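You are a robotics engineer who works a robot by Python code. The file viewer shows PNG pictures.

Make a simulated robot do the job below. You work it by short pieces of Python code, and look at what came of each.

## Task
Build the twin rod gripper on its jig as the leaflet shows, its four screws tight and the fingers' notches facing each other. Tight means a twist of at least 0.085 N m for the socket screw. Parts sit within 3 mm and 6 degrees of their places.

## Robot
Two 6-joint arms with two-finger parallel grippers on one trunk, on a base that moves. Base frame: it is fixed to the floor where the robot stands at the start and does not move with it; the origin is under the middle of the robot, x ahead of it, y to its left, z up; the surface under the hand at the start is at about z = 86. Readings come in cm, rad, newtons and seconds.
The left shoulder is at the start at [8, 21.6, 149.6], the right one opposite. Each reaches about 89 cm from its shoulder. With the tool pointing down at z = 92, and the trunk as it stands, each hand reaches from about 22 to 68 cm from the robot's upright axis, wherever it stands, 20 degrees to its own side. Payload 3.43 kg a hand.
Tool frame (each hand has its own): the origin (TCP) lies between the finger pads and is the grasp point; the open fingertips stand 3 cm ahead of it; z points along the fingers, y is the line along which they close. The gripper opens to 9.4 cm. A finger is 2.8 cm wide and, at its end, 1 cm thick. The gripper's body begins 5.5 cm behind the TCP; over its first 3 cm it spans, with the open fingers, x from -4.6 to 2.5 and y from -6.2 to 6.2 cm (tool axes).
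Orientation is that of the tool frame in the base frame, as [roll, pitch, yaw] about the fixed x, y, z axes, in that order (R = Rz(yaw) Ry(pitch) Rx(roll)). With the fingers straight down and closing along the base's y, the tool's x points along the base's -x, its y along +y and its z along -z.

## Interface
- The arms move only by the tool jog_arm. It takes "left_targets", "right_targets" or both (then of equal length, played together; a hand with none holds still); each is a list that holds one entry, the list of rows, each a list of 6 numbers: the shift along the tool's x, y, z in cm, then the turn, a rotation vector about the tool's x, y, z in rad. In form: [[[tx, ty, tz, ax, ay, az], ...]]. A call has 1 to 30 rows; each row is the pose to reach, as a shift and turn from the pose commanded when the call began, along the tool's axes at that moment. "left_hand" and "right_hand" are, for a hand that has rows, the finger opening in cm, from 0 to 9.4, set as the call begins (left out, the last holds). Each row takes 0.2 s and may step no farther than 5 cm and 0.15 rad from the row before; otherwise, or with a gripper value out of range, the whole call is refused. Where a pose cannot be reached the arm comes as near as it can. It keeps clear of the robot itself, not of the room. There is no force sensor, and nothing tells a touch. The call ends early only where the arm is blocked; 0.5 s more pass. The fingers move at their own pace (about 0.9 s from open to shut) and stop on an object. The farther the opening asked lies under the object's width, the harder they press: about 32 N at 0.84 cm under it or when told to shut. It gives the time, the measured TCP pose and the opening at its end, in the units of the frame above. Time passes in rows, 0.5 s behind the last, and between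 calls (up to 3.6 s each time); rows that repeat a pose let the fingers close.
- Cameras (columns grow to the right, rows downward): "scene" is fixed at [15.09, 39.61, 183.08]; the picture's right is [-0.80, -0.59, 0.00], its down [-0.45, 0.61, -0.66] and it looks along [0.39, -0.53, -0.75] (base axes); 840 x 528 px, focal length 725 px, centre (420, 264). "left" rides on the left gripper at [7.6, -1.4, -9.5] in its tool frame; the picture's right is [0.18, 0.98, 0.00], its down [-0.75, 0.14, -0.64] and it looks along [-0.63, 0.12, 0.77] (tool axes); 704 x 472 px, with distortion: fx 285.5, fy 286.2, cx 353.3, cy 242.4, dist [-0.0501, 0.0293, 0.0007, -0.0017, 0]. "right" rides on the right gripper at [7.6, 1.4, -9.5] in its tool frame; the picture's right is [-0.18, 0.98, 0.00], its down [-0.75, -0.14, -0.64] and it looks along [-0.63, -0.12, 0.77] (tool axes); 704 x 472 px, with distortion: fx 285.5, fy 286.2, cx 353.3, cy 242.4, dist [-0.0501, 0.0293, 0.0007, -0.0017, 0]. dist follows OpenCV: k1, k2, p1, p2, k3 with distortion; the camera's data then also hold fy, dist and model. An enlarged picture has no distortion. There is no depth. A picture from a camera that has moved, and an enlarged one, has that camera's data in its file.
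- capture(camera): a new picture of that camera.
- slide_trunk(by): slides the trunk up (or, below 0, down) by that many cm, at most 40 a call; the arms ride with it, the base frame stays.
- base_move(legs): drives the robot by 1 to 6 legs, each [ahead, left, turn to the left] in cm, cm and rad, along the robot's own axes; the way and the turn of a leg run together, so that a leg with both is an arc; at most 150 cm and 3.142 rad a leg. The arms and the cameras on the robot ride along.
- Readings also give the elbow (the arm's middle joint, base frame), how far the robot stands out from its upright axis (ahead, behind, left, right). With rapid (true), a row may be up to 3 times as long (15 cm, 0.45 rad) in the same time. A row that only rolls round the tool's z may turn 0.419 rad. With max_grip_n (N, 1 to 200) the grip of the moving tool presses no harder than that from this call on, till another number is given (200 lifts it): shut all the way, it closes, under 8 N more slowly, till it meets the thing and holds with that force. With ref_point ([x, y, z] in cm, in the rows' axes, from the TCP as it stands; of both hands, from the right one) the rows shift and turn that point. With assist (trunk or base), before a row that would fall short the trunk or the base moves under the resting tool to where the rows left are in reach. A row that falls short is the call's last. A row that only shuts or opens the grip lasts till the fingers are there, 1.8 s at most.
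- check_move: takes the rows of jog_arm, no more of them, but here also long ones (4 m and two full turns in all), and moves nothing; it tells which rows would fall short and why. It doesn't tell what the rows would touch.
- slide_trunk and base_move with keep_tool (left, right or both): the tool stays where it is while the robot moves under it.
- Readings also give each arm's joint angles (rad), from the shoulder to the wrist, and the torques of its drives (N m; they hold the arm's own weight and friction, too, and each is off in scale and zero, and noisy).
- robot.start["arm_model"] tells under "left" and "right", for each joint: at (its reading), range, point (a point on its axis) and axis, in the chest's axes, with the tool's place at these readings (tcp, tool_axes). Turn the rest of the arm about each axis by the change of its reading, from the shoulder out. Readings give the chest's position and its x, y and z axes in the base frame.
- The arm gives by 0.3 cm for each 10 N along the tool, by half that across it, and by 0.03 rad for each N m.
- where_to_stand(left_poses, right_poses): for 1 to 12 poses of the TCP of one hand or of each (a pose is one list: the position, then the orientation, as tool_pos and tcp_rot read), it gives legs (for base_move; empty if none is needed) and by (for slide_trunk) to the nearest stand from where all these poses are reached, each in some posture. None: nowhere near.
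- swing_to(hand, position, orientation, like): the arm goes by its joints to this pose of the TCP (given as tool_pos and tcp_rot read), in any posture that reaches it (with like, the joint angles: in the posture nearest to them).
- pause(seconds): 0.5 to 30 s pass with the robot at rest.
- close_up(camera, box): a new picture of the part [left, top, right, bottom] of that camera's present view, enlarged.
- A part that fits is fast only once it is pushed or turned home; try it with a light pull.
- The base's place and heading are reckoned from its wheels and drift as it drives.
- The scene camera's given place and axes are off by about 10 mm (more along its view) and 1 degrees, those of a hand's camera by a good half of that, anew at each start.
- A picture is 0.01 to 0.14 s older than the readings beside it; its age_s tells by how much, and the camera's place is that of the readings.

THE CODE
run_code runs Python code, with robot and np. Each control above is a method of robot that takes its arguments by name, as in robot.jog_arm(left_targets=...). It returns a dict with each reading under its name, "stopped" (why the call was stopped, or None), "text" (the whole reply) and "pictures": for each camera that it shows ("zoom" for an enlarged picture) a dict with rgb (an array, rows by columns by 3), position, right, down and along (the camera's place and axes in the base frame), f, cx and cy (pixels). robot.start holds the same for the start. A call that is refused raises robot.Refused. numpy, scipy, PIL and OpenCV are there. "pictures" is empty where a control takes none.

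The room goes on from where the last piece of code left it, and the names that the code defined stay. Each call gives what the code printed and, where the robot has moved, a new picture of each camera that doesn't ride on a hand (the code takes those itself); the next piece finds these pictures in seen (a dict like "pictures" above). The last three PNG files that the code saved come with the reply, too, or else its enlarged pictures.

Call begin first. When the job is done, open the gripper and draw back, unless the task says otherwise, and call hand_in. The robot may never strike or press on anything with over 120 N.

Request:
begin()

```text
The code runs in /workdir/runs/start0.
time_s: 0.0
left_tool_pos: [57.75, 34.23, 109.3]
left_tcp_rot: [-3.141, -0.001, -3.142]
left_grip_width: 9.4
left_joint angles: [0.25, 0.515, 0.0, 1.494, 0.0, -2.009, -0.25]
left_joint torques: [-0.81, 17.31, 0.3, 7.04, 0.35, -0.07, 0.06]
left_elbow: [28.56, 26.98, 119.78]
right_tool_pos: [41.23, -42.69, 100.0]
right_tcp_rot: [-3.141, 0.0, 3.14]
right_grip_width: 9.41
right_joint angles: [0.567, 0.122, 0.0, 1.768, 0.0, -1.89, -0.565]
right_joint torques: [-0.55, 15.22, -0.18, 8.29, -0.12, 0.02, -0.01]
right_elbow: [14.67, -25.89, 113.91]
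trunk travel left (down, up): [-82.7, 1.3]
robot x, y, heading: [-0.18, 0.01, 0.002]
stands out: [62.6, 33.2, 40.5, 48.9]
chest position: [0.08, -0.01, 149.51]
chest axes: [[1.0, 0.0, -0.0002], [0.0, 1.0, 0.0], [0.0002, 0.0, 1.0]]
at 0 s; pictures: scene
```

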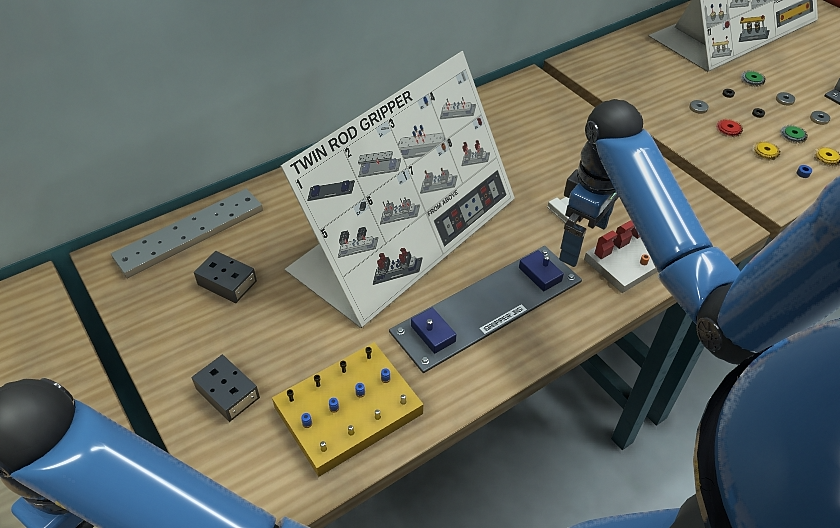

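```python
from PIL import Image
import json
def save(p,name): Image.fromarray(np.asarray(p['rgb']).astype(np.uint8)).save(name)
r=robot.close_up(camera='scene',box=[270,40,530,330]); save(r['pictures']['zoom'],'a.png')
print(r['pictures']['zoom']['rgb'].shape, r['text'])
r=robot.capture(camera='left'); save(r['pictures']['left'],'b.png')
r=robot.capture(camera='right'); save(r['pictures']['right'],'c.png')
print(robot.start.keys()); print(robot.start['arm_model'])
```

```text
(528, 840, 3) 1.82 times; it has an f, cx and cy of its own
dict_keys(['stopped', 'text', 'time_s', 'left_tool_pos', 'left_tcp_rot', 'left_grip_width', 'left_joint angles', 'left_joint torques', 'left_elbow', 'right_tool_pos', 'right_tcp_rot', 'right_grip_width', 'right_joint angles', 'right_joint torques', 'right_elbow', 'trunk travel left (down, up)', 'robot x, y, heading', 'stands out', 'chest position', 'chest axes', 'pictures', 'arm_model'])
{'left': {'at': [0.24993, 0.51435, 0.0, 1.49365, 0.0, -2.008, -0.24993], 'range': [[-1.8675, 1.8675], [-1.15192, 2.16421], [0.0, 0.0], [0.03491, 2.56563], [-2.86234, 2.86234], [-2.00713, 2.00713], [-3.00197, 3.00197]], 'point': [[7.96, 21.56, 10.21], [7.97, 21.56, 0.02], [13.15, 22.89, -9.44], [28.37, 26.77, -29.71], [38.81, 29.44, -28.75], [57.76, 34.28, -19.61], [57.76, 34.28, -26.61]], 'axis': [[-0.0002, 0.0, 1.0], [0.2474, -0.9689, 0.0001], [0.0, 0.0, 0.0], [0.2474, -0.9689, 0.0001], [-0.8777, -0.2241, -0.4236], [0.2474, -0.9689, 0.0], [-0.0002, 0.0, 1.0]], 'slides': [False, False, False, False, False, False, False], 'tcp': [57.76, 34.28, -40.11], 'tool_axes': [[-1.0, 0.0, -0.0002], [0.0, 1.0, 0.0], [0.0002, 0.0, -1.0]]}, 'right': {'at': [0.56723, 0.12217, 0.0, 1.76872, 0.00035, -1.89002, -0.56601], 'range': [[-1.8675, 1.8675], [-1.15192, 2.16421], [0.0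, 0.0], [0.03491, 2.56563], [-2.86234, 2.86234], [-2.00713, 2.00713], [-3.00197, 3.00197]], 'point': [[7.96, -21.56, 10.21], [7.97, -21.56, 0.02], [9.09, -22.27, -10.77], [14.8, -25.91, -35.5], [23.91, -31.72, -35.81], [41.2, -42.73, -29.02], [41.21, -42.73, -36.02]], 'axis': [[0.0002, 0.0, -1.0], [-0.5373, -0.8434, -0.0001], [0.0, 0.0, 0.0], [-0.5373, -0.8434, -0.0001], [0.8005, -0.51, 0.3148], [-0.5372, -0.8435, -0.0005], [0.0011, 0.0, -1.0]], 'slides': [False, False, False, False, False, False, False], 'tcp': [41.22, -42.73, -49.52], 'tool_axes': [[-1.0, 0.0012, -0.0011], [0.0012, 1.0, 0.0], [0.0011, 0.0, -1.0]]}}
at 0 s; pictures: a.png, b.png, c.png
```

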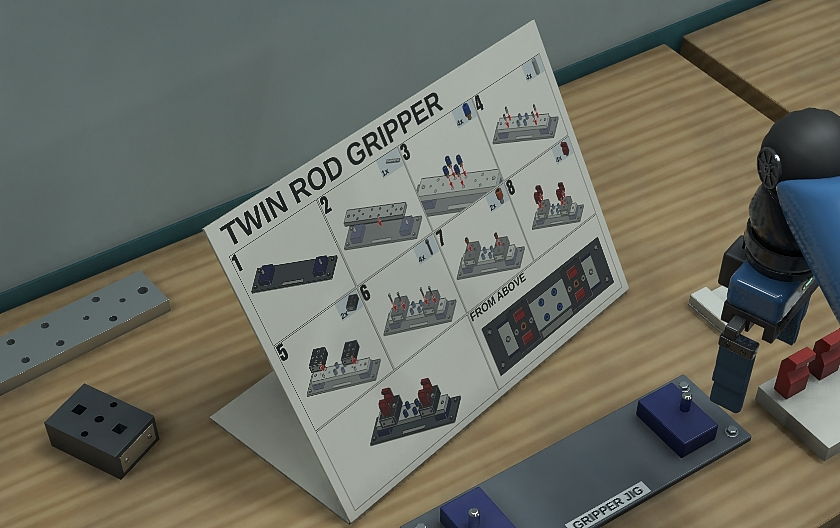

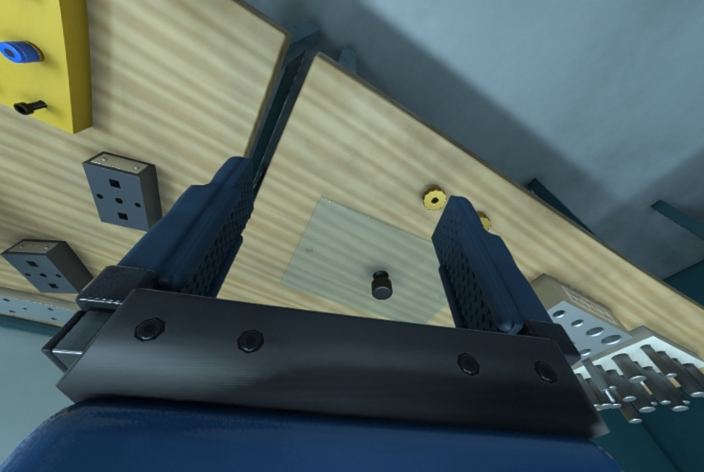

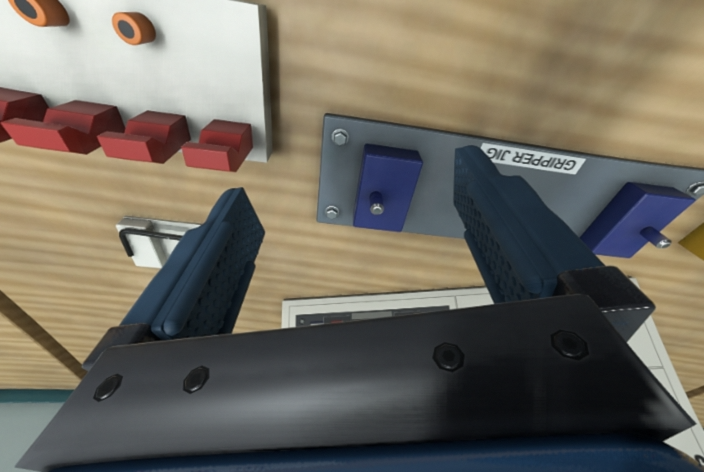

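```python
def zoom(cam,box,name):
    r=robot.close_up(camera=cam,box=box); save(r['pictures']['zoom'],name); return r['pictures']['zoom']
zoom('scene',[290,110,430,220],'a.png')
zoom('scene',[380,55,520,190],'b.png')
zoom('scene',[325,185,465,300],'c.png');
```

```text
at 0 s; pictures: a.png, b.png, c.png
```

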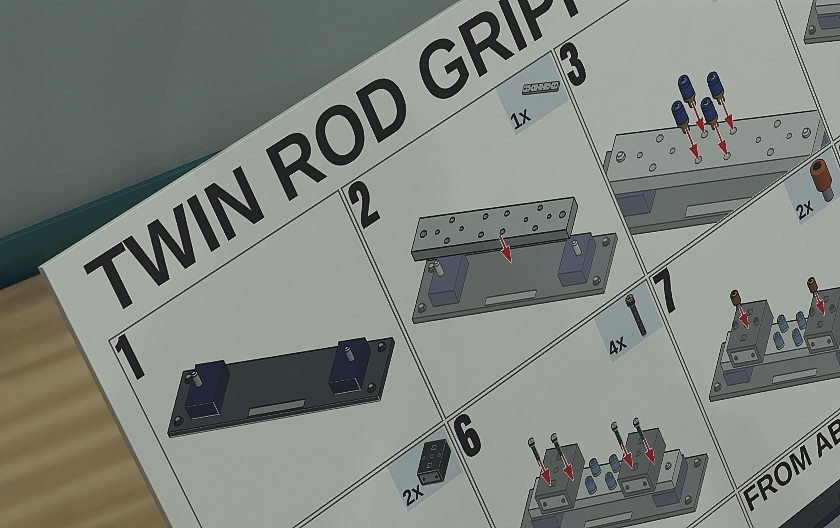

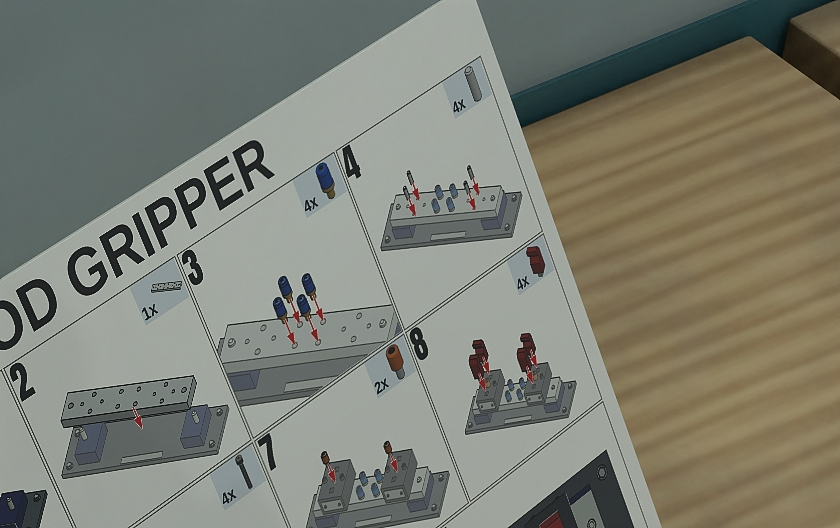

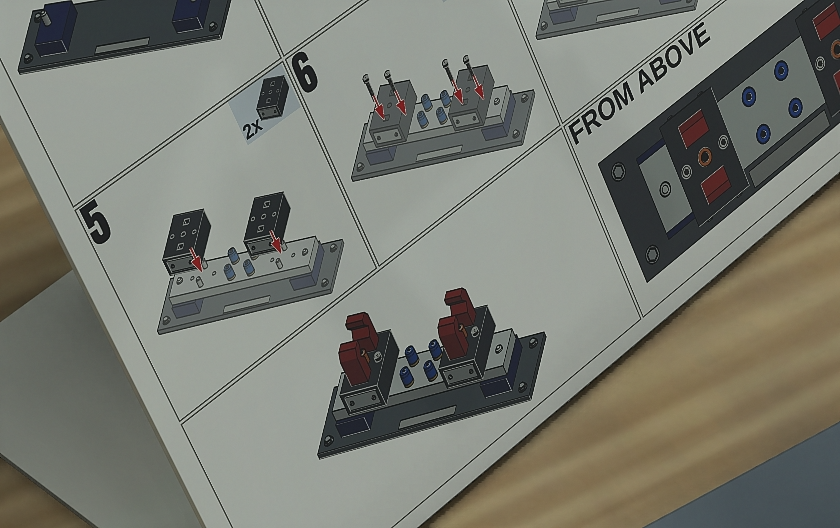

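```python
zoom('scene',[260,335,440,480],'a.png')
zoom('scene',[100,175,280,310],'b.png')
zoom('scene',[500,180,680,300],'c.png');
```

```text
at 0 s; pictures: a.png, b.png, c.png
```

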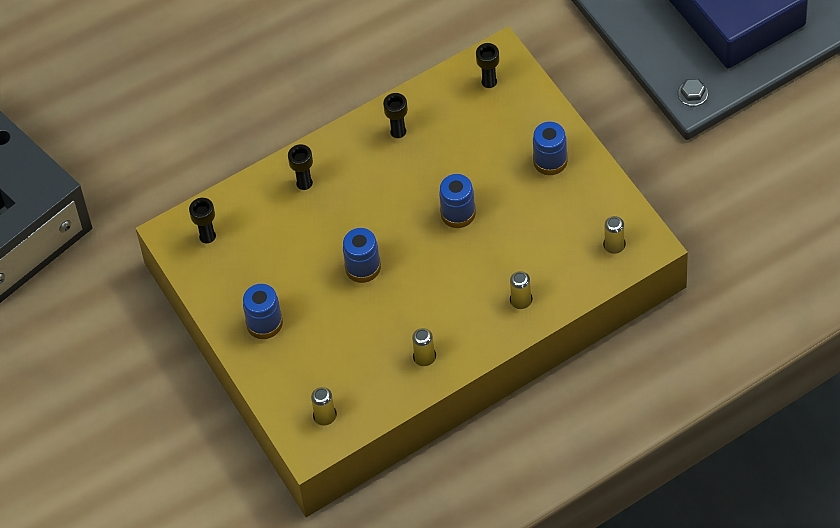

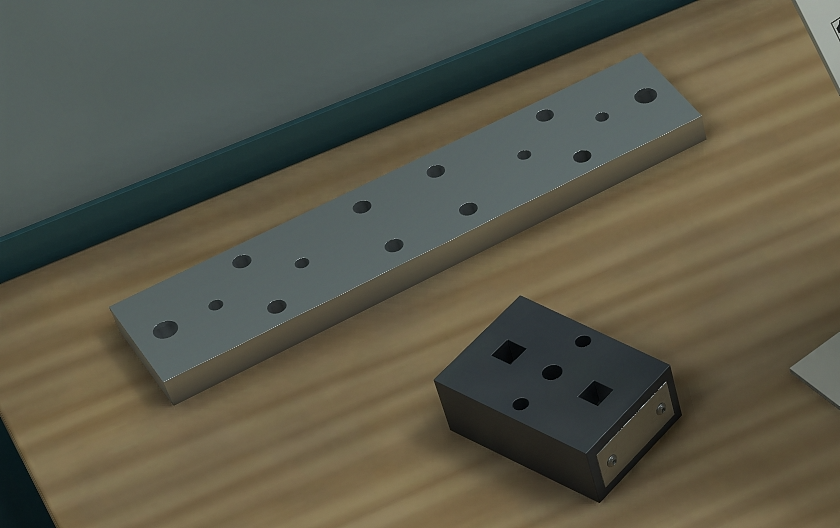

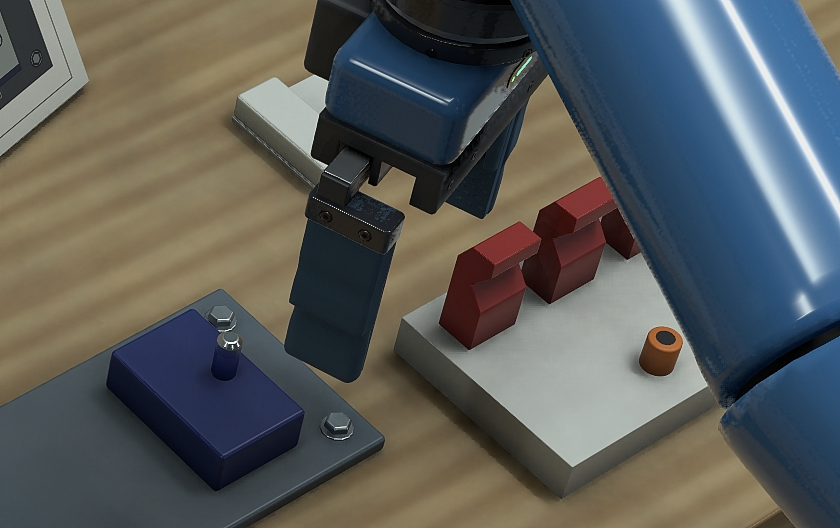

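```python
zoom('scene',[400,160,520,260],'a.png')
zoom('scene',[380,235,590,380],'b.png')
zoom('right',[0,0,300,280],'c.png');
```

```text
at 0 s; pictures: a.png, b.png, c.png
```

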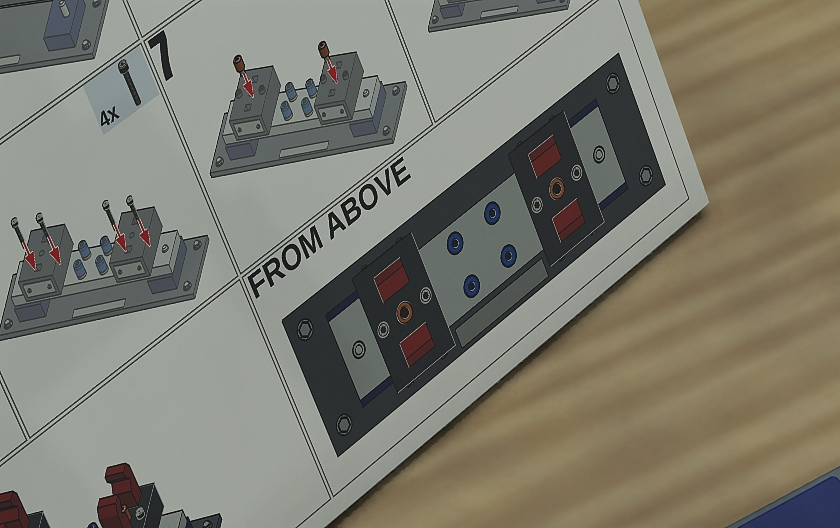

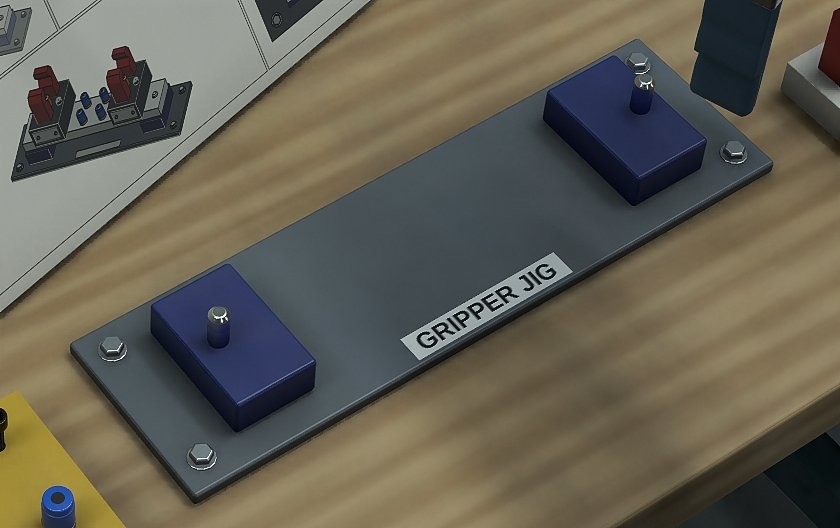

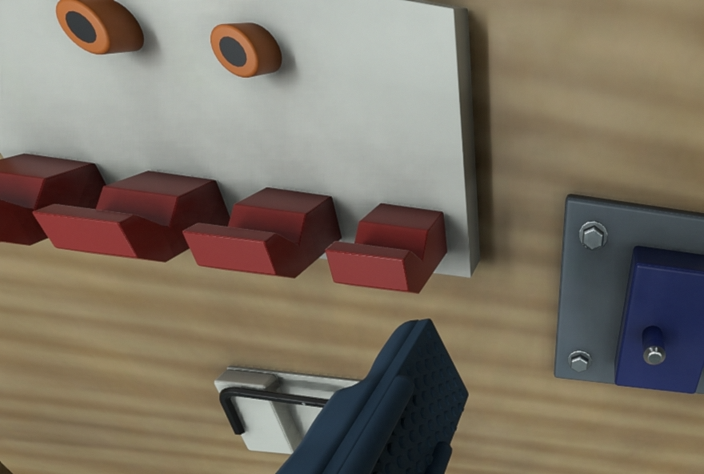

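```python
import cv2
from scipy.spatial.transform import Rotation as Rot
np.set_printoptions(precision=3,suppress=True,linewidth=150)
def ray(p,u,v):
    f=p['f']; fy=p.get('fy',f)
    if p.get('dist') is not None and np.any(np.array(p['dist'])!=0):
        K=np.array([[f,0,p['cx']],[0,fy,p['cy']],[0,0,1.]])
        x,y=cv2.undistortPoints(np.array([[[u,v]]],float),K,np.array(p['dist'],float))[0,0]
    else: x,y=(u-p['cx'])/f,(v-p['cy'])/fy
    d=np.array(p['right'])*x+np.array(p['down'])*y+np.array(p['along'])
    return np.array(p['position'],float),d/np.linalg.norm(d)
def onz(p,u,v,z):
    o,d=ray(p,u,v); return o+d*(z-o[2])/d[2]
def proj(p,X):
    X=np.atleast_2d(np.array(X,float))-np.array(p['position'])
    c=np.stack([X@np.array(p['right']),X@np.array(p['down']),X@np.array(p['along'])],1)
    f=p['f']; fy=p.get('fy',f)
    K=np.array([[f,0,p['cx']],[0,fy,p['cy']],[0,0,1.]])
    D=np.array(p['dist'],float) if p.get('dist') is not None else np.zeros(5)
    return cv2.projectPoints(c,np.zeros(3),np.zeros(3),K,D)[0][:,0]
S=robot.start['pictures']['scene']
print({k:v for k,v in S.items() if k!='rgb'})
R_=robot.capture(camera='right')['pictures']['right']
print({k:v for k,v in R_.items() if k!='rgb'})
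for n,(u,v,z) in dict(jigpinL=(430,322,90),jigpinR=(546,254,90),jig1=(390,331,86.5),jig2=(422,372,86.5),jig3=(581,279,86.5),jig4=(543,246,86.5),plate1=(113,255,87),plate2=(125,272,87),plate3=(261,206,87),plate4=(247,190,87),
   blk1=(224,271,89),blk2=(224,380,89),y1=(273,398,88),y2=(318,469,88),y3=(423,405,88),y4=(375,343,88),leaf1=(362,326,86),leaf2=(514,197,86),leaf3=(286,270,86),w1=(586,254,88),w2=(623,286,88),key=(552,203,87),edge1=(320,520,86),edge2=(770,232,86),edge3=(70,252,86),edge4=(540,66,86)).items():
    print(n,onz(S,u,v,z))
```

```text
{'position': array([ 15.09,  39.61, 183.08]), 'right': array([-0.804, -0.594,  0.   ]), 'down': array([-0.448,  0.606, -0.657]), 'along': array([ 0.391, -0.529, -0.753]), 'f': 725.3, 'cx': 420.0, 'cy': 264.0, 'age_s': 0.057}
{'position': array([ 33.8 , -41.37, 109.38]), 'right': array([0.184, 0.983, 0.001]), 'down': array([ 0.753, -0.142,  0.643]), 'along': array([ 0.632, -0.118, -0.766]), 'f': 285.5, 'cx': 353.3, 'cy': 242.4, 'fy': 286.2, 'dist': array([-0.05 ,  0.029,  0.001, -0.002,  0.   ]), 'model': 'radial', 'age_s': 0.017}
jigpinL [ 54.779 -16.802  90.   ]
jigpinR [ 47.228 -40.457  90.   ]
jig1 [ 60.462 -13.558  86.5  ]
jig2 [ 51.585 -10.324  86.5  ]
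jig3 [ 40.621 -41.993  86.5  ]
jig4 [ 49.847 -44.839  86.5  ]
plate1 [110.048   2.89   87.   ]
plate2 [105.118   4.187  87.   ]
plate3 [ 97.711 -21.667  87.   ]
plate4 [103.012 -23.228  87.   ]
blk1 [89.831 -5.261 89.   ]
blk2 [73.86   9.882 89.   ]
y1 [66.264  7.399 88.   ]
y2 [53.27  11.881 88.   ]
y3 [47.482 -4.993 88.   ]
y4 [60.232 -9.471 88.   ]
leaf1 [ 65.046 -11.883  86.   ]
leaf2 [ 61.012 -53.128  86.   ]
leaf3 [ 83.59 -13.35  86.  ]
w1 [ 42.252 -46.363  88.   ]
w2 [ 33.761 -43.577  88.   ]
key [ 53.876 -55.051  87.   ]
edge1 [48.925 16.662 86.   ]
edge2 [ 18.062 -73.246  86.   ]
edge3 [117.864   6.649  86.   ]
edge4 [ 79.309 -94.425  86.   ]
at 0 s; pictures: none, as the robot has not moved
```

```python
ST={'r':robot.start}
def upd(r):
    if 'left_tool_pos' in r: ST['r']=r
    return r
def pose(h):
    r=ST['r']; return np.array(r[h+'_tool_pos'],float),Rot.from_euler('xyz',r[h+'_tcp_rot']).as_matrix()
def Rdown(yaw):  # fingers down; yaw=0: tool x along -x, y along +y
    return Rot.from_euler('z',yaw).as_matrix()@np.diag([-1.,1,-1])
def eul(R): return list(Rot.from_matrix(R).as_euler('xyz'))
print({k:v for k,v in robot.start.items() if k not in('pictures','arm_model','text')})
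a=np.radians(-17)
for yaw in (a+np.pi/2,a-np.pi/2):
    r=robot.where_to_stand(left_poses=[[104,-9.5,89]+eul(Rdown(yaw)),[104,-9.5,96]+eul(Rdown(yaw))])
    print(r['text'])
r=robot.where_to_stand(left_poses=[[89.8,-5.3,90]+eul(Rdown(a))]); print(r)
```

```text
{'stopped': None, 'time_s': 0.0, 'left_tool_pos': [57.75, 34.23, 109.3], 'left_tcp_rot': [-3.141, -0.001, -3.142], 'left_grip_width': 9.4, 'left_joint angles': [0.25, 0.515, 0.0, 1.494, 0.0, -2.009, -0.25], 'left_joint torques': [-0.81, 17.31, 0.3, 7.04, 0.35, -0.07, 0.06], 'left_elbow': [28.56, 26.98, 119.78], 'right_tool_pos': [41.23, -42.69, 100.0], 'right_tcp_rot': [-3.141, 0.0, 3.14], 'right_grip_width': 9.41, 'right_joint angles': [0.567, 0.122, 0.0, 1.768, 0.0, -1.89, -0.565], 'right_joint torques': [-0.55, 15.22, -0.18, 8.29, -0.12, 0.02, -0.01], 'right_elbow': [14.67, -25.89, 113.91], 'trunk travel left (down, up)': [-82.7, 1.3], 'robot x, y, heading': [-0.18, 0.01, 0.002], 'stands out': [62.6, 33.2, 40.5, 48.9], 'chest position': [0.08, -0.01, 149.51], 'chest axes': [[1.0, 0.0, -0.0002], [0.0, 1.0, 0.0], [0.0002, 0.0, 1.0]]}
legs: [[22.5, -7.5, 0.0], [0.0, 0.0, -1.047]]
by: -20.0
legs: [[22.5, -7.5, 0.0], [0.0, 0.0, -1.047]]
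by: -20.0
{'stopped': None, 'text': 'legs: [[22.5, 0.0, 0.0], [0.0, 0.0, -1.047]]\nby: -10.0', 'legs': [[22.5, 0.0, 0.0], [0.0, 0.0, -1.047]], 'by': -10.0, 'pictures': {}}
at 0 s; pictures: scene
```

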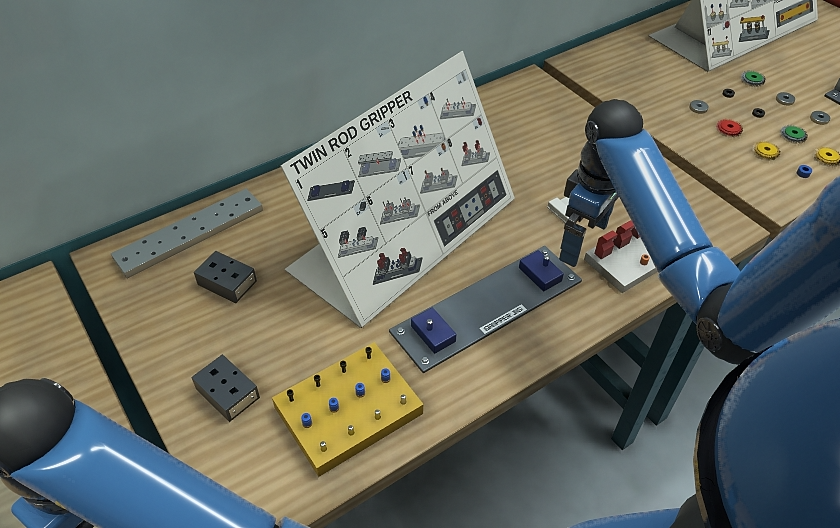

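```python
def rows_to(p0,R0,p1,R1,step=4.0,astep=0.12,hold=0,nmin=1):
    d=R0.T@(np.array(p1,float)-p0); rv=Rot.from_matrix(R0.T@R1).as_rotvec()
    n=max(nmin,int(np.ceil(max(np.linalg.norm(d)/step,np.linalg.norm(rv)/astep))))
    rows=[list(d*k/n)+list(rv*k/n) for k in range(1,n+1)]
    return rows+[rows[-1]]*hold
def jog(h,rows,grip=None,**kw):
    a={h+'_targets':[[[float(x) for x in r] for r in rows]]}
    if grip is not None: a[h+'_hand']=float(grip)
    r=upd(robot.jog_arm(**a,**kw))
    if r['stopped']: print('STOPPED',r['stopped'])
    return r
def move(h,p=None,R=None,step=4.0,astep=0.12,grip=None,chk=True,hold=0,**kw):
    for it in range(4):
        p0,R0=pose(h)
        p1=p0 if p is None else np.array(p,float); R1=R0 if R is None else R
        if it==0: p,R=p1,R1
        rows=rows_to(p0,R0,p1,R1,step,astep,hold)
        more=len(rows)>30; rows=rows[:30]
        r=jog(h,rows,grip,**kw)
        if r['stopped'] or not more: break
    return r
def cap(c,name=None):
    p=robot.capture(camera=c)['pictures'][c]
    if name: save(p,name)
    return p
def st():
    r=ST['r']
    for k in ['time_s','left_tool_pos','left_tcp_rot','left_grip_width','left_joint angles','right_tool_pos','right_tcp_rot','right_grip_width','right_joint angles','robot x, y, heading','stands out','chest position']: print(k,r[k])
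r=jog('left',[[0,0,0,0,0,0.26*k] for k in range(1,11)])
print(r['text']); L=cap('left','a.png')
```

```text
time_s: 2.5
left_tool_pos: [57.89, 34.14, 109.3]
left_tcp_rot: [-3.139, 0.004, 0.539]
left_grip_width: 9.4
left_joint angles: [0.25, 0.517, 0.0, 1.491, 0.002, -2.009, -2.85]
left_joint torques: [-0.37, 17.85, 0.56, 6.85, 0.4, 0.07, 0.09]
left_elbow: [28.47, 26.92, 120.03]
right_tool_pos: [41.25, -42.69, 99.96]
right_tcp_rot: [-3.141, 0.0, 3.14]
right_grip_width: 9.41
right_joint angles: [0.567, 0.122, 0.0, 1.766, 0.0, -1.888, -0.565]
right_joint torques: [-0.64, 15.38, -0.13, 8.37, -0.12, 0.03, -0.02]
right_elbow: [14.67, -25.89, 113.91]
left joints allow a turn about the tool's z of: [0.0, -5.76]
trunk travel left (down, up): [-82.7, 1.3]
robot x, y, heading: [-0.18, 0.01, 0.002]
stands out: [66.3, 33.2, 42.0, 48.9]
chest position: [0.08, -0.01, 149.51]
chest axes: [[1.0, 0.0, -0.0002], [0.0, 1.0, 0.0], [0.0002, 0.0, 1.0]]
at 2 s; pictures: scene, a.png
```

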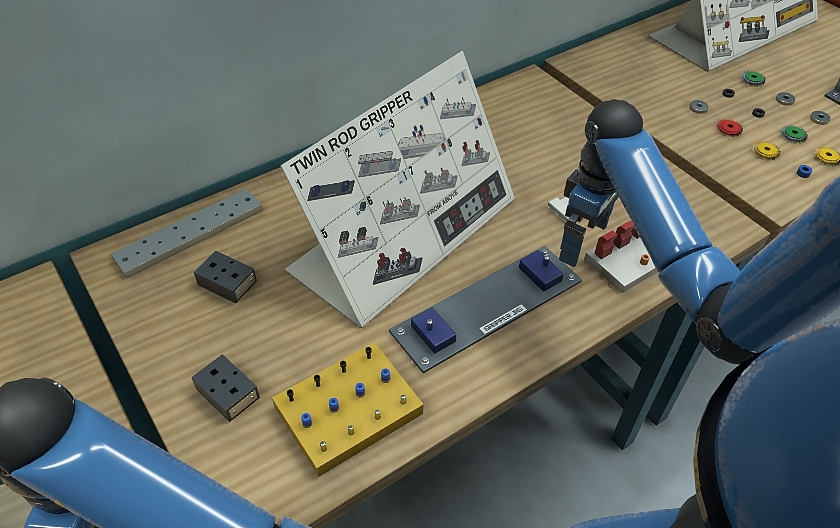

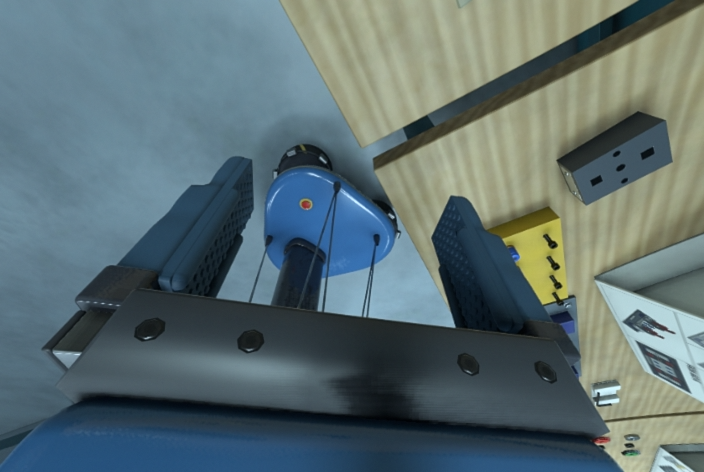

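```python
z1=zoom('left',[220,130,440,320],'a.png'); L1=L
p,R=pose('left')
r=move('left',p+np.array([-4,-2,8]),R@Rot.from_rotvec([0,-0.6,0]).as_matrix())
st(); L=cap('left','b.png')
```

```text
time_s 2.9
left_tool_pos [57.92, 34.18, 109.29]
left_tcp_rot [-3.139, 0.004, 0.541]
left_grip_width 9.4
left_joint angles [0.25, 0.517, 0.0, 1.489, 0.002, -2.007, -2.85]
right_tool_pos [41.25, -42.69, 99.96]
right_tcp_rot [-3.141, 0.0, 3.14]
right_grip_width 9.41
right_joint angles [0.567, 0.122, 0.0, 1.766, 0.0, -1.888, -0.565]
robot x, y, heading [-0.18, 0.01, 0.002]
stands out [66.3, 33.2, 42.0, 48.9]
chest position [0.09, -0.01, 149.51]
at 3 s; pictures: scene, a.png, b.png
```

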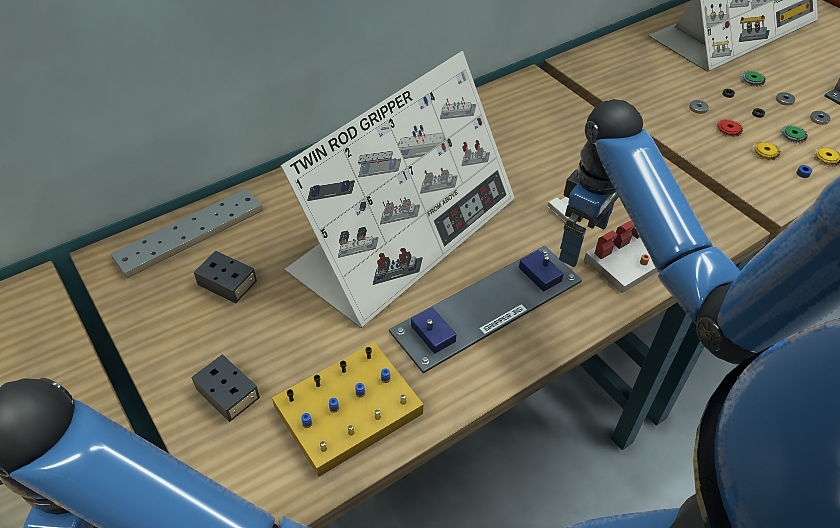

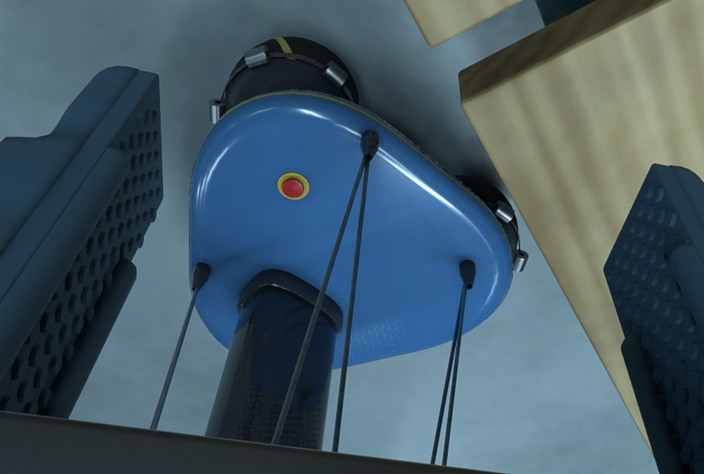

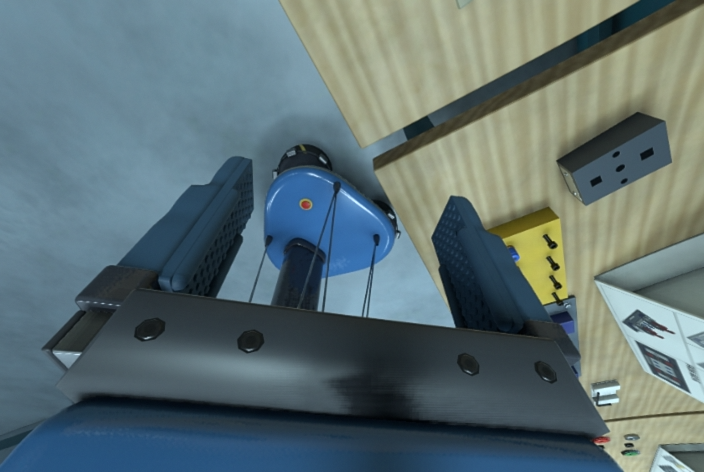

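```python
print(r['text'])
p,R=pose('left')
def chk(h,p1,R1):
    p0,R0=pose(h); rows=rows_to(p0,R0,p1,R1,step=5,astep=0.15)[:30]
    r=robot.check_move(**{h+'_targets':[[[float(x) for x in q] for q in rows]]}); print(r['text']); return r
chk('left',p+np.array([-4,-2,0]),R@Rot.from_rotvec([0,0.6,0]).as_matrix())
chk('left',p+np.array([-4,-2,-3]),R@Rot.from_rotvec([0,-0.6,0]).as_matrix());
```

```text
time_s: 2.9
left_tool_pos: [57.92, 34.18, 109.29]
left_tcp_rot: [-3.139, 0.004, 0.541]
left_grip_width: 9.4
left_joint angles: [0.25, 0.517, 0.0, 1.489, 0.002, -2.007, -2.85]
left_joint torques: [-0.95, 17.94, 0.12, 7.11, 0.32, -0.05, 0.12]
left_elbow: [28.47, 26.92, 120.03]
left hand out of reach, approached as far as the arm can: row 1 (row 1: joint 5 at its end (1 is at the shoulder); short by 1.9 cm and 0.122 rad)
right_tool_pos: [41.25, -42.69, 99.96]
right_tcp_rot: [-3.141, 0.0, 3.14]
right_grip_width: 9.41
right_joint angles: [0.567, 0.122, 0.0, 1.766, 0.0, -1.888, -0.565]
right_joint torques: [-0.59, 15.74, -0.56, 8.42, -0.02, 0.05, -0.01]
right_elbow: [14.67, -25.89, 113.91]
left joints allow a turn about the tool's z of: [0.0, -5.76]
trunk travel left (down, up): [-82.7, 1.3]
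robot x, y, heading: [-0.18, 0.01, 0.002]
stands out: [66.3, 33.2, 42.0, 48.9]
chest position: [0.09, -0.01, 149.51]
chest axes: [[1.0, 0.0, -0.0003], [0.0, 1.0, 0.0], [0.0003, 0.0, 1.0]]
every row is in reach
left hand would fall short: row 1, 2, 3, 4 (row 1: joint 5 at its end (1 is at the shoulder); short by 1.3 cm and 0.14 rad; no clear posture reaches the last pose from here; with assist the robot looks for a place from which the rows are in reach)
at 3 s; pictures: scene
```

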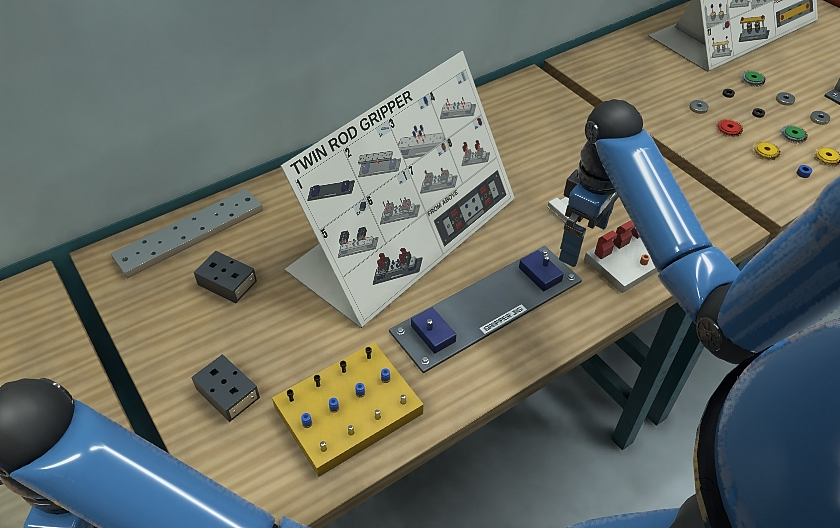

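```python
AM=robot.start['arm_model']
def fkc(h,q,pts=False):
    m=AM[h]; T=np.eye(4); P=[]
    for i in range(7):
        a=np.array(m['axis'][i],float); c=np.array(m['point'][i],float)
        P.append((T@np.r_[c,1])[:3])
        if np.linalg.norm(a)<.5: continue
        Ri=Rot.from_rotvec(a/np.linalg.norm(a)*(q[i]-m['at'][i])).as_matrix()
        Ti=np.eye(4); Ti[:3,:3]=Ri; Ti[:3,3]=c-Ri@c; T=T@Ti
    p=(T@np.r_[m['tcp'],1])[:3]; R=T[:3,:3]@np.array(m['tool_axes']).T
    return (p,R,np.array(P)) if pts else (p,R)
def chest(r=None):
    r=r or ST['r']; return np.array(r['chest position']),np.array(r['chest axes']).T
def fk(h,q,ch=None):
    c,C=ch or chest(); p,R=fkc(h,q); return c+C@p,C@R
from scipy.optimize import least_squares
IDX=[0,1,3,4,5,6]
def ik(h,p,R,q0=None,ch=None):
    q0=np.array(ST['r'][h+'_joint angles'] if q0 is None else q0,float)
    rg=np.array(AM[h]['range'])[IDX]
    def f(x):
        q=np.zeros(7); q[IDX]=x; pp,RR=fk(h,q,ch)
        return np.r_[pp-p,20*Rot.from_matrix(RR.T@R).as_rotvec()]
    s=least_squares(f,np.clip(q0[IDX],rg[:,0]+1e-4,rg[:,1]-1e-4),bounds=(rg[:,0],rg[:,1]))
    q=np.zeros(7); q[IDX]=s.x; return q,np.linalg.norm(s.fun)
def jog(h,rows,grip=None,**kw):
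    a={h+'_targets':[[[float(x) for x in r] for r in rows]]}
    if grip is not None: a[h+'_hand']=float(grip)
    r=upd(robot.jog_arm(**a,**kw))
    if r['stopped']: print('STOPPED',r['stopped'])
    for l in r['text'].split('\n'):
        if 'reach' in l or 'block' in l or 'short' in l or 'back' in l: print('!!',l); r['stopped']=r['stopped'] or l
    return r
for h in('left','right'): print(fk(h,ST['r'][h+'_joint angles'])[0],pose(h)[0])
P=np.array(AM['left']['point']); print(np.linalg.norm(P[3]-P[1]),np.linalg.norm(P[5]-P[3]))
for z in (20,30,40):
    print(z,[onz(z1,u,v,z)[:2] for u,v in [(370,145),(467,272),(200,275),(290,300),(293,187),(280,92),(510,260)]])
print([onz(z1,u,v,10)[:2] for u,v in [(285,40),(525,260)]])
p,R=pose('left')
r=move('left',p+np.array([-4,-2,0]),R@Rot.from_rotvec([0,0.6,0]).as_matrix()); L2=cap('left','a.png')
```

```text
[ 57.927  34.258 109.378] [ 57.92  34.18 109.29]
[ 41.292 -42.735  99.886] [ 41.25 -42.69  99.96]
36.43044056829398 31.971584258525567
20 [array([17.994,  7.631]), array([  9.608, -22.023]), array([-23.155,  13.906]), array([-17.289,  -1.914]), array([ 3.545, 12.194]), array([15.966, 23.387]), array([ 16.695, -25.834])]
30 [array([22.611, 10.848]), array([ 15.074, -15.805]), array([-14.374,  16.488]), array([-9.102,  2.269]), array([ 9.625, 14.949]), array([20.789, 25.01 ]), array([ 21.444, -19.231])]
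40 [array([27.228, 14.065]), array([20.54 , -9.588]), array([-5.593, 19.07 ]), array([-0.914,  6.452]), array([15.704, 17.704]), array([25.611, 26.632]), array([ 26.192, -12.628])]
[array([18.869, 26.168]), array([ 13.906, -34.65 ])]
at 4 s; pictures: scene, a.png
```

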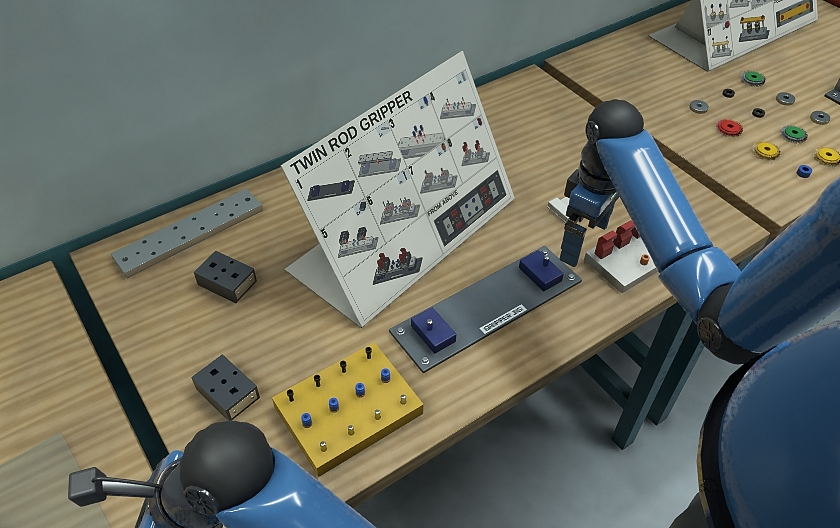

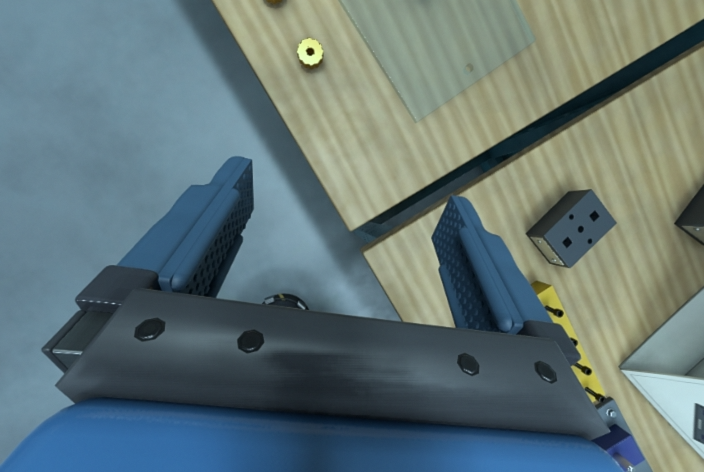

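```python
r=move('left',[52,30,106],Rdown(-2.6))
r=jog('left',[[0,0,0,0,0,-0.26*k] for k in range(1,11)])
st()
TH=np.radians(-19); EU=np.array([np.cos(TH),np.sin(TH),0]); EV=np.array([-np.sin(TH),np.cos(TH),0])
def W(u,v,z): return EU*u+EV*v+np.array([0,0,z])
def UV(p): return np.array([p@EU,p@EV,p[2]])
zoom('scene',[540,280,760,470],'a.png'); cap('left','b.png');
```

```text
!! left hand out of reach, approached as far as the arm can: row 2 (row 2: joint 5 at its end (1 is at the shoulder); short by 0.3 cm and 0.262 rad)
time_s 6.6
left_tool_pos [51.91, 29.98, 105.81]
left_tcp_rot [3.139, 0.001, 0.805]
left_grip_width 9.4
left_joint angles [0.192, 0.307, 0.0, 1.705, 0.003, -2.012, -2.527]
right_tool_pos [41.24, -42.7, 99.97]
right_tcp_rot [-3.141, 0.0, 3.14]
right_grip_width 9.41
right_joint angles [0.567, 0.122, 0.0, 1.766, 0.0, -1.888, -0.565]
robot x, y, heading [-0.18, 0.01, 0.002]
stands out [58.5, 33.2, 39.2, 48.9]
chest position [0.07, -0.01, 149.51]
at 7 s; pictures: scene, a.png, b.png
```

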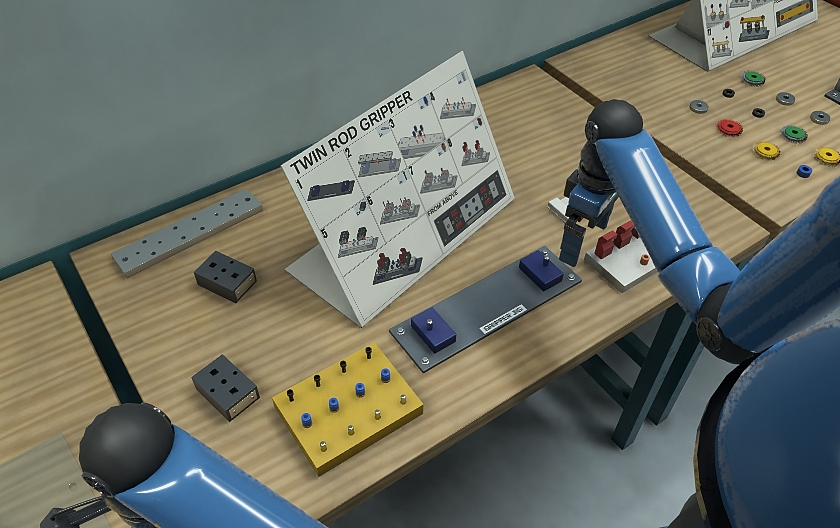

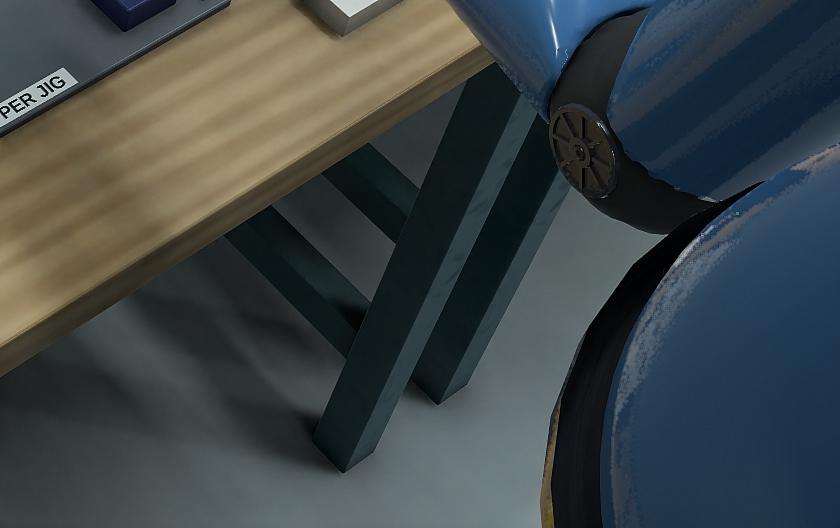

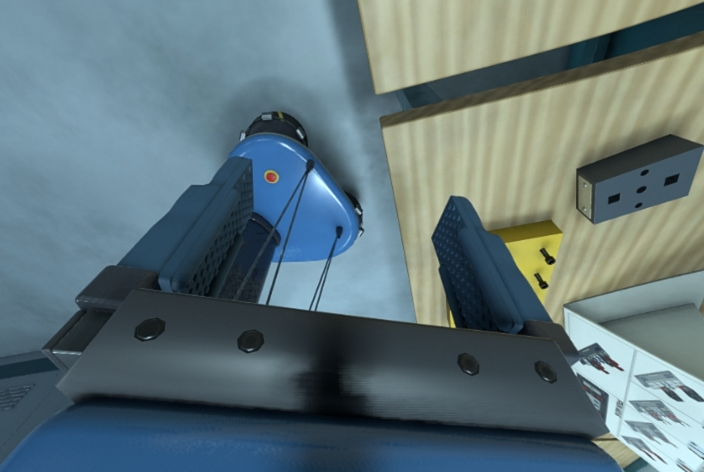

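```python
ch0=(np.zeros(3),np.eye(3))
print('drop of TCP under shoulder -> radial range')
for dz in range(20,72,4):
    ok=[]
    for rr in range(10,70,2):
        q,e=ik('left',np.array([7.96+rr,21.56,-dz]),Rdown(0),q0=[0,.5,0,1.2,0,-1.7,0],ch=ch0)
        if e<.02: ok.append(rr)
    print(dz,ok[:1],ok[-1:])
r=move('left',[53,30,103],Rdown(-2.3))
r=jog('left',[[0,0,0,0,0,-0.23*k] for k in range(1,11)])
st()
```

```text
drop of TCP under shoulder -> radial range
20 [66] [68]
24 [66] [68]
28 [64] [68]
32 [60] [66]
36 [58] [66]
40 [52] [64]
44 [14] [64]
48 [10] [62]
52 [10] [60]
56 [10] [58]
60 [10] [54]
64 [10] [52]
68 [10] [48]
time_s 9.7
left_tool_pos [53.03, 29.97, 102.88]
left_tcp_rot [3.136, 0.003, -3.14]
left_grip_width 9.4
left_joint angles [0.182, 0.311, 0.0, 1.606, -0.005, -1.913, -0.182]
right_tool_pos [41.27, -42.63, 100.06]
right_tcp_rot [-3.141, 0.0, 3.14]
right_grip_width 9.41
right_joint angles [0.567, 0.122, 0.0, 1.766, 0.0, -1.888, -0.565]
robot x, y, heading [-0.18, 0.01, 0.002]
stands out [57.7, 33.2, 36.2, 48.9]
chest position [0.1, -0.11, 149.41]
at 10 s; pictures: scene
```

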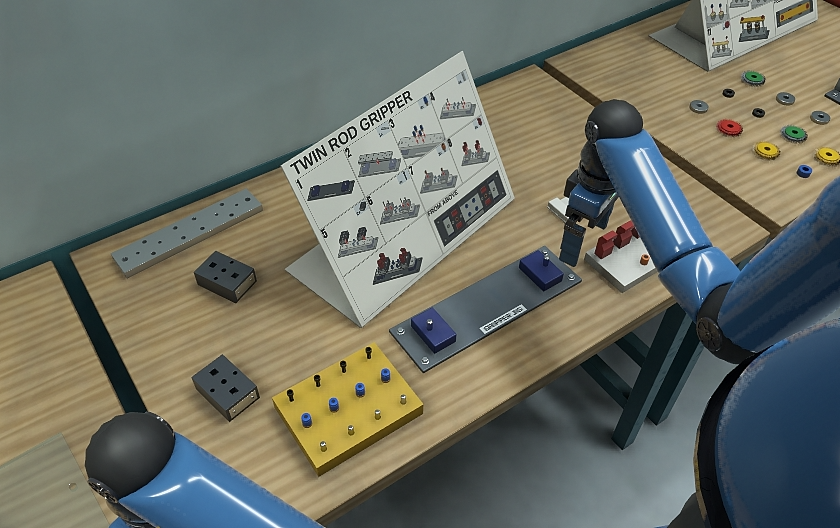

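```python
r=move('left',[28,50,103],Rdown(0.0))
q=np.array([1.25,0.7,0,0.45,0,-1.95,-2.9]); p,R=fk('left',q); print(p,R)
r=upd(robot.swing_to(hand='left',position=list(p),orientation=eul(R),like=list(q)))
st(); L=cap('left','a.png')
```

```text
[20.181 58.64  93.51 ] [[-0.013  0.974 -0.226]
 [ 0.717 -0.148 -0.681]
 [-0.697 -0.171 -0.697]]
time_s 15.2
left_tool_pos [20.16, 58.7, 93.45]
left_tcp_rot [-2.906, 0.767, 1.586]
left_grip_width 9.4
left_joint angles [1.253, 0.705, 0.0, 0.436, 0.0, -1.939, -2.904]
right_tool_pos [41.25, -42.71, 100.06]
right_tcp_rot [-3.141, 0.0, 3.14]
right_grip_width 9.41
right_joint angles [0.567, 0.122, 0.0, 1.766, 0.0, -1.888, -0.565]
robot x, y, heading [-0.18, 0.01, 0.002]
stands out [46.5, 33.2, 78.9, 48.9]
chest position [-0.04, 0.11, 149.47]
at 15 s; pictures: scene, a.png
```

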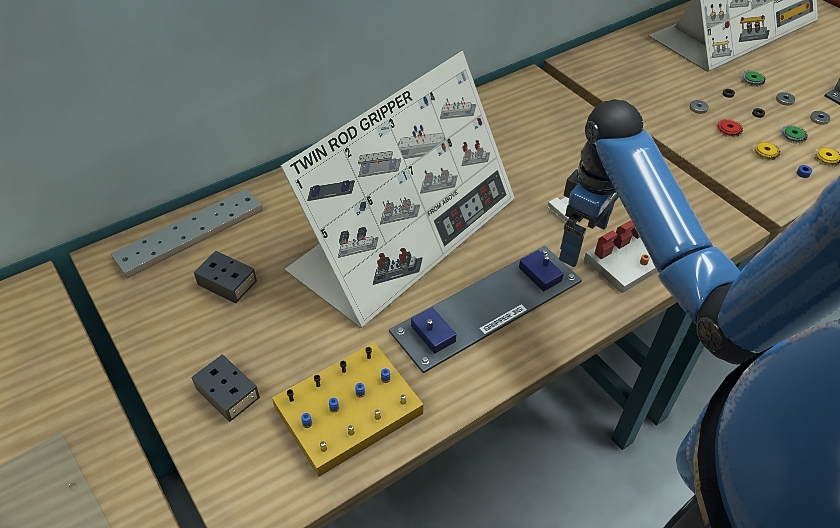

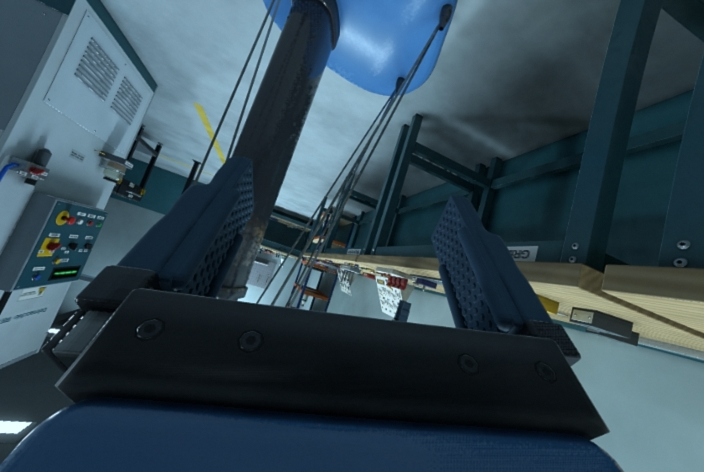

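```python
def tri(obs):
    A=np.zeros((3,3)); b=np.zeros(3); rs=[ray(p,u,v) for p,u,v in obs]
    for o,d in rs:
        M=np.eye(3)-np.outer(d,d); A+=M; b+=M@o
    X=np.linalg.solve(A,b); return X,[round(float(np.linalg.norm(np.cross(X-o,d))),3) for o,d in rs]
print(tri([(z1,370,145),(L,445,15)]),tri([(z1,467,272),(L,400,82)]))
z2=zoom('left',[200,0,480,320],'b.png')
Image.open('b.png').rotate(180).save('b.png')
def plane(p,a,b):
    o,d1=ray(p,*a); _,d2=ray(p,*b); n=np.cross(d1,d2); n/=np.linalg.norm(n); return n,n@o
def line_at(pl1,pl2,z):
    return np.linalg.solve(np.array([pl1[0],pl2[0],[0,0,1]]),[pl1[1],pl2[1],z])
for z in (30,60,78,86,100):
    print(z,line_at(plane(z1,(366,160),(276,440)),plane(L,(440,25),(257,303)),z),line_at(plane(z1,(368,160),(336,450)),plane(L,(441,28),(275,300)),z))
print('leg',UV(onz(S,622,449,0)),UV(onz(S,657,426,0)))
```

```text
(array([22.61 , 10.896, 29.068]), [0.482, 0.482]) (array([ 15.28 , -15.774,  29.097]), [0.712, 0.712])
30 [22.859 10.836 30.   ] [23.569 11.548 30.   ]
60 [14.772 10.914 60.   ] [15.326  6.388 60.   ]
78 [ 9.92  10.961 78.   ] [10.38   3.293 78.   ]
86 [ 7.764 10.982 86.   ] [ 8.182  1.917 86.   ]
100 [  3.99   11.018 100.   ] [  4.336  -0.491 100.   ]
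leg [ 46.134 -55.658   0.   ] [ 45.607 -68.765   0.   ]
at 15 s; pictures: b.png
```

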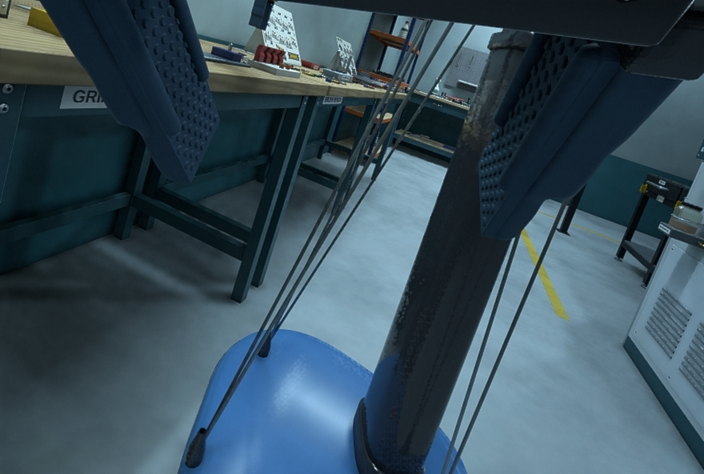

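```python
q,e=ik('left',np.array([28,48,103.]),Rdown(0),q0=[1,.3,0,1.5,0,-1.8,-1]); print(q,e)
r=upd(robot.swing_to(hand='left',position=[28,48,103],orientation=eul(Rdown(0)),like=list(q)))
r=move('left',[40,26,103],Rdown(0))
r=move('right',[38,-32,103],Rdown(0))
r=upd(robot.base_move(legs=[[0,0,np.radians(-18)],[15,-5,0]])); print(r['text'])
```

```text
[ 0.919 -0.027  0.     2.041 -0.    -2.007 -0.919] 0.15149341316291223
time_s: 25.3
left_tool_pos: [58.65, 2.94, 102.84]
left_tcp_rot: [3.139, 0.001, 2.829]
left_grip_width: 9.4
left_joint angles: [0.133, -0.047, 0.0, 2.059, 0.0, -2.012, -0.133]
left_joint torques: [-0.98, 8.11, 0.54, 6.94, 0.25, -0.12, 0.08]
left_elbow: [28.93, 8.42, 113.27]
right_tool_pos: [38.69, -51.34, 102.77]
right_tcp_rot: [-3.138, 0.007, 2.827]
right_grip_width: 9.41
right_joint angles: [0.333, -0.072, 0.0, 2.087, -0.002, -2.007, -0.333]
right_joint torques: [-0.43, 10.18, 0.1, 8.08, -0.08, 0.0, -0.01]
right_elbow: [14.36, -32.75, 112.95]
trunk travel left (down, up): [-82.7, 1.3]
robot x, y, heading: [12.64, -9.03, -0.312]
stands out: [44.8, 39.0, 37.4, 38.1]
chest position: [12.69, -9.35, 149.51]
chest axes: [[0.9512, -0.3084, -0.0015], [0.3084, 0.9512, 0.0003], [0.0013, -0.0008, 1.0]]
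at 25 s; pictures: scene
```

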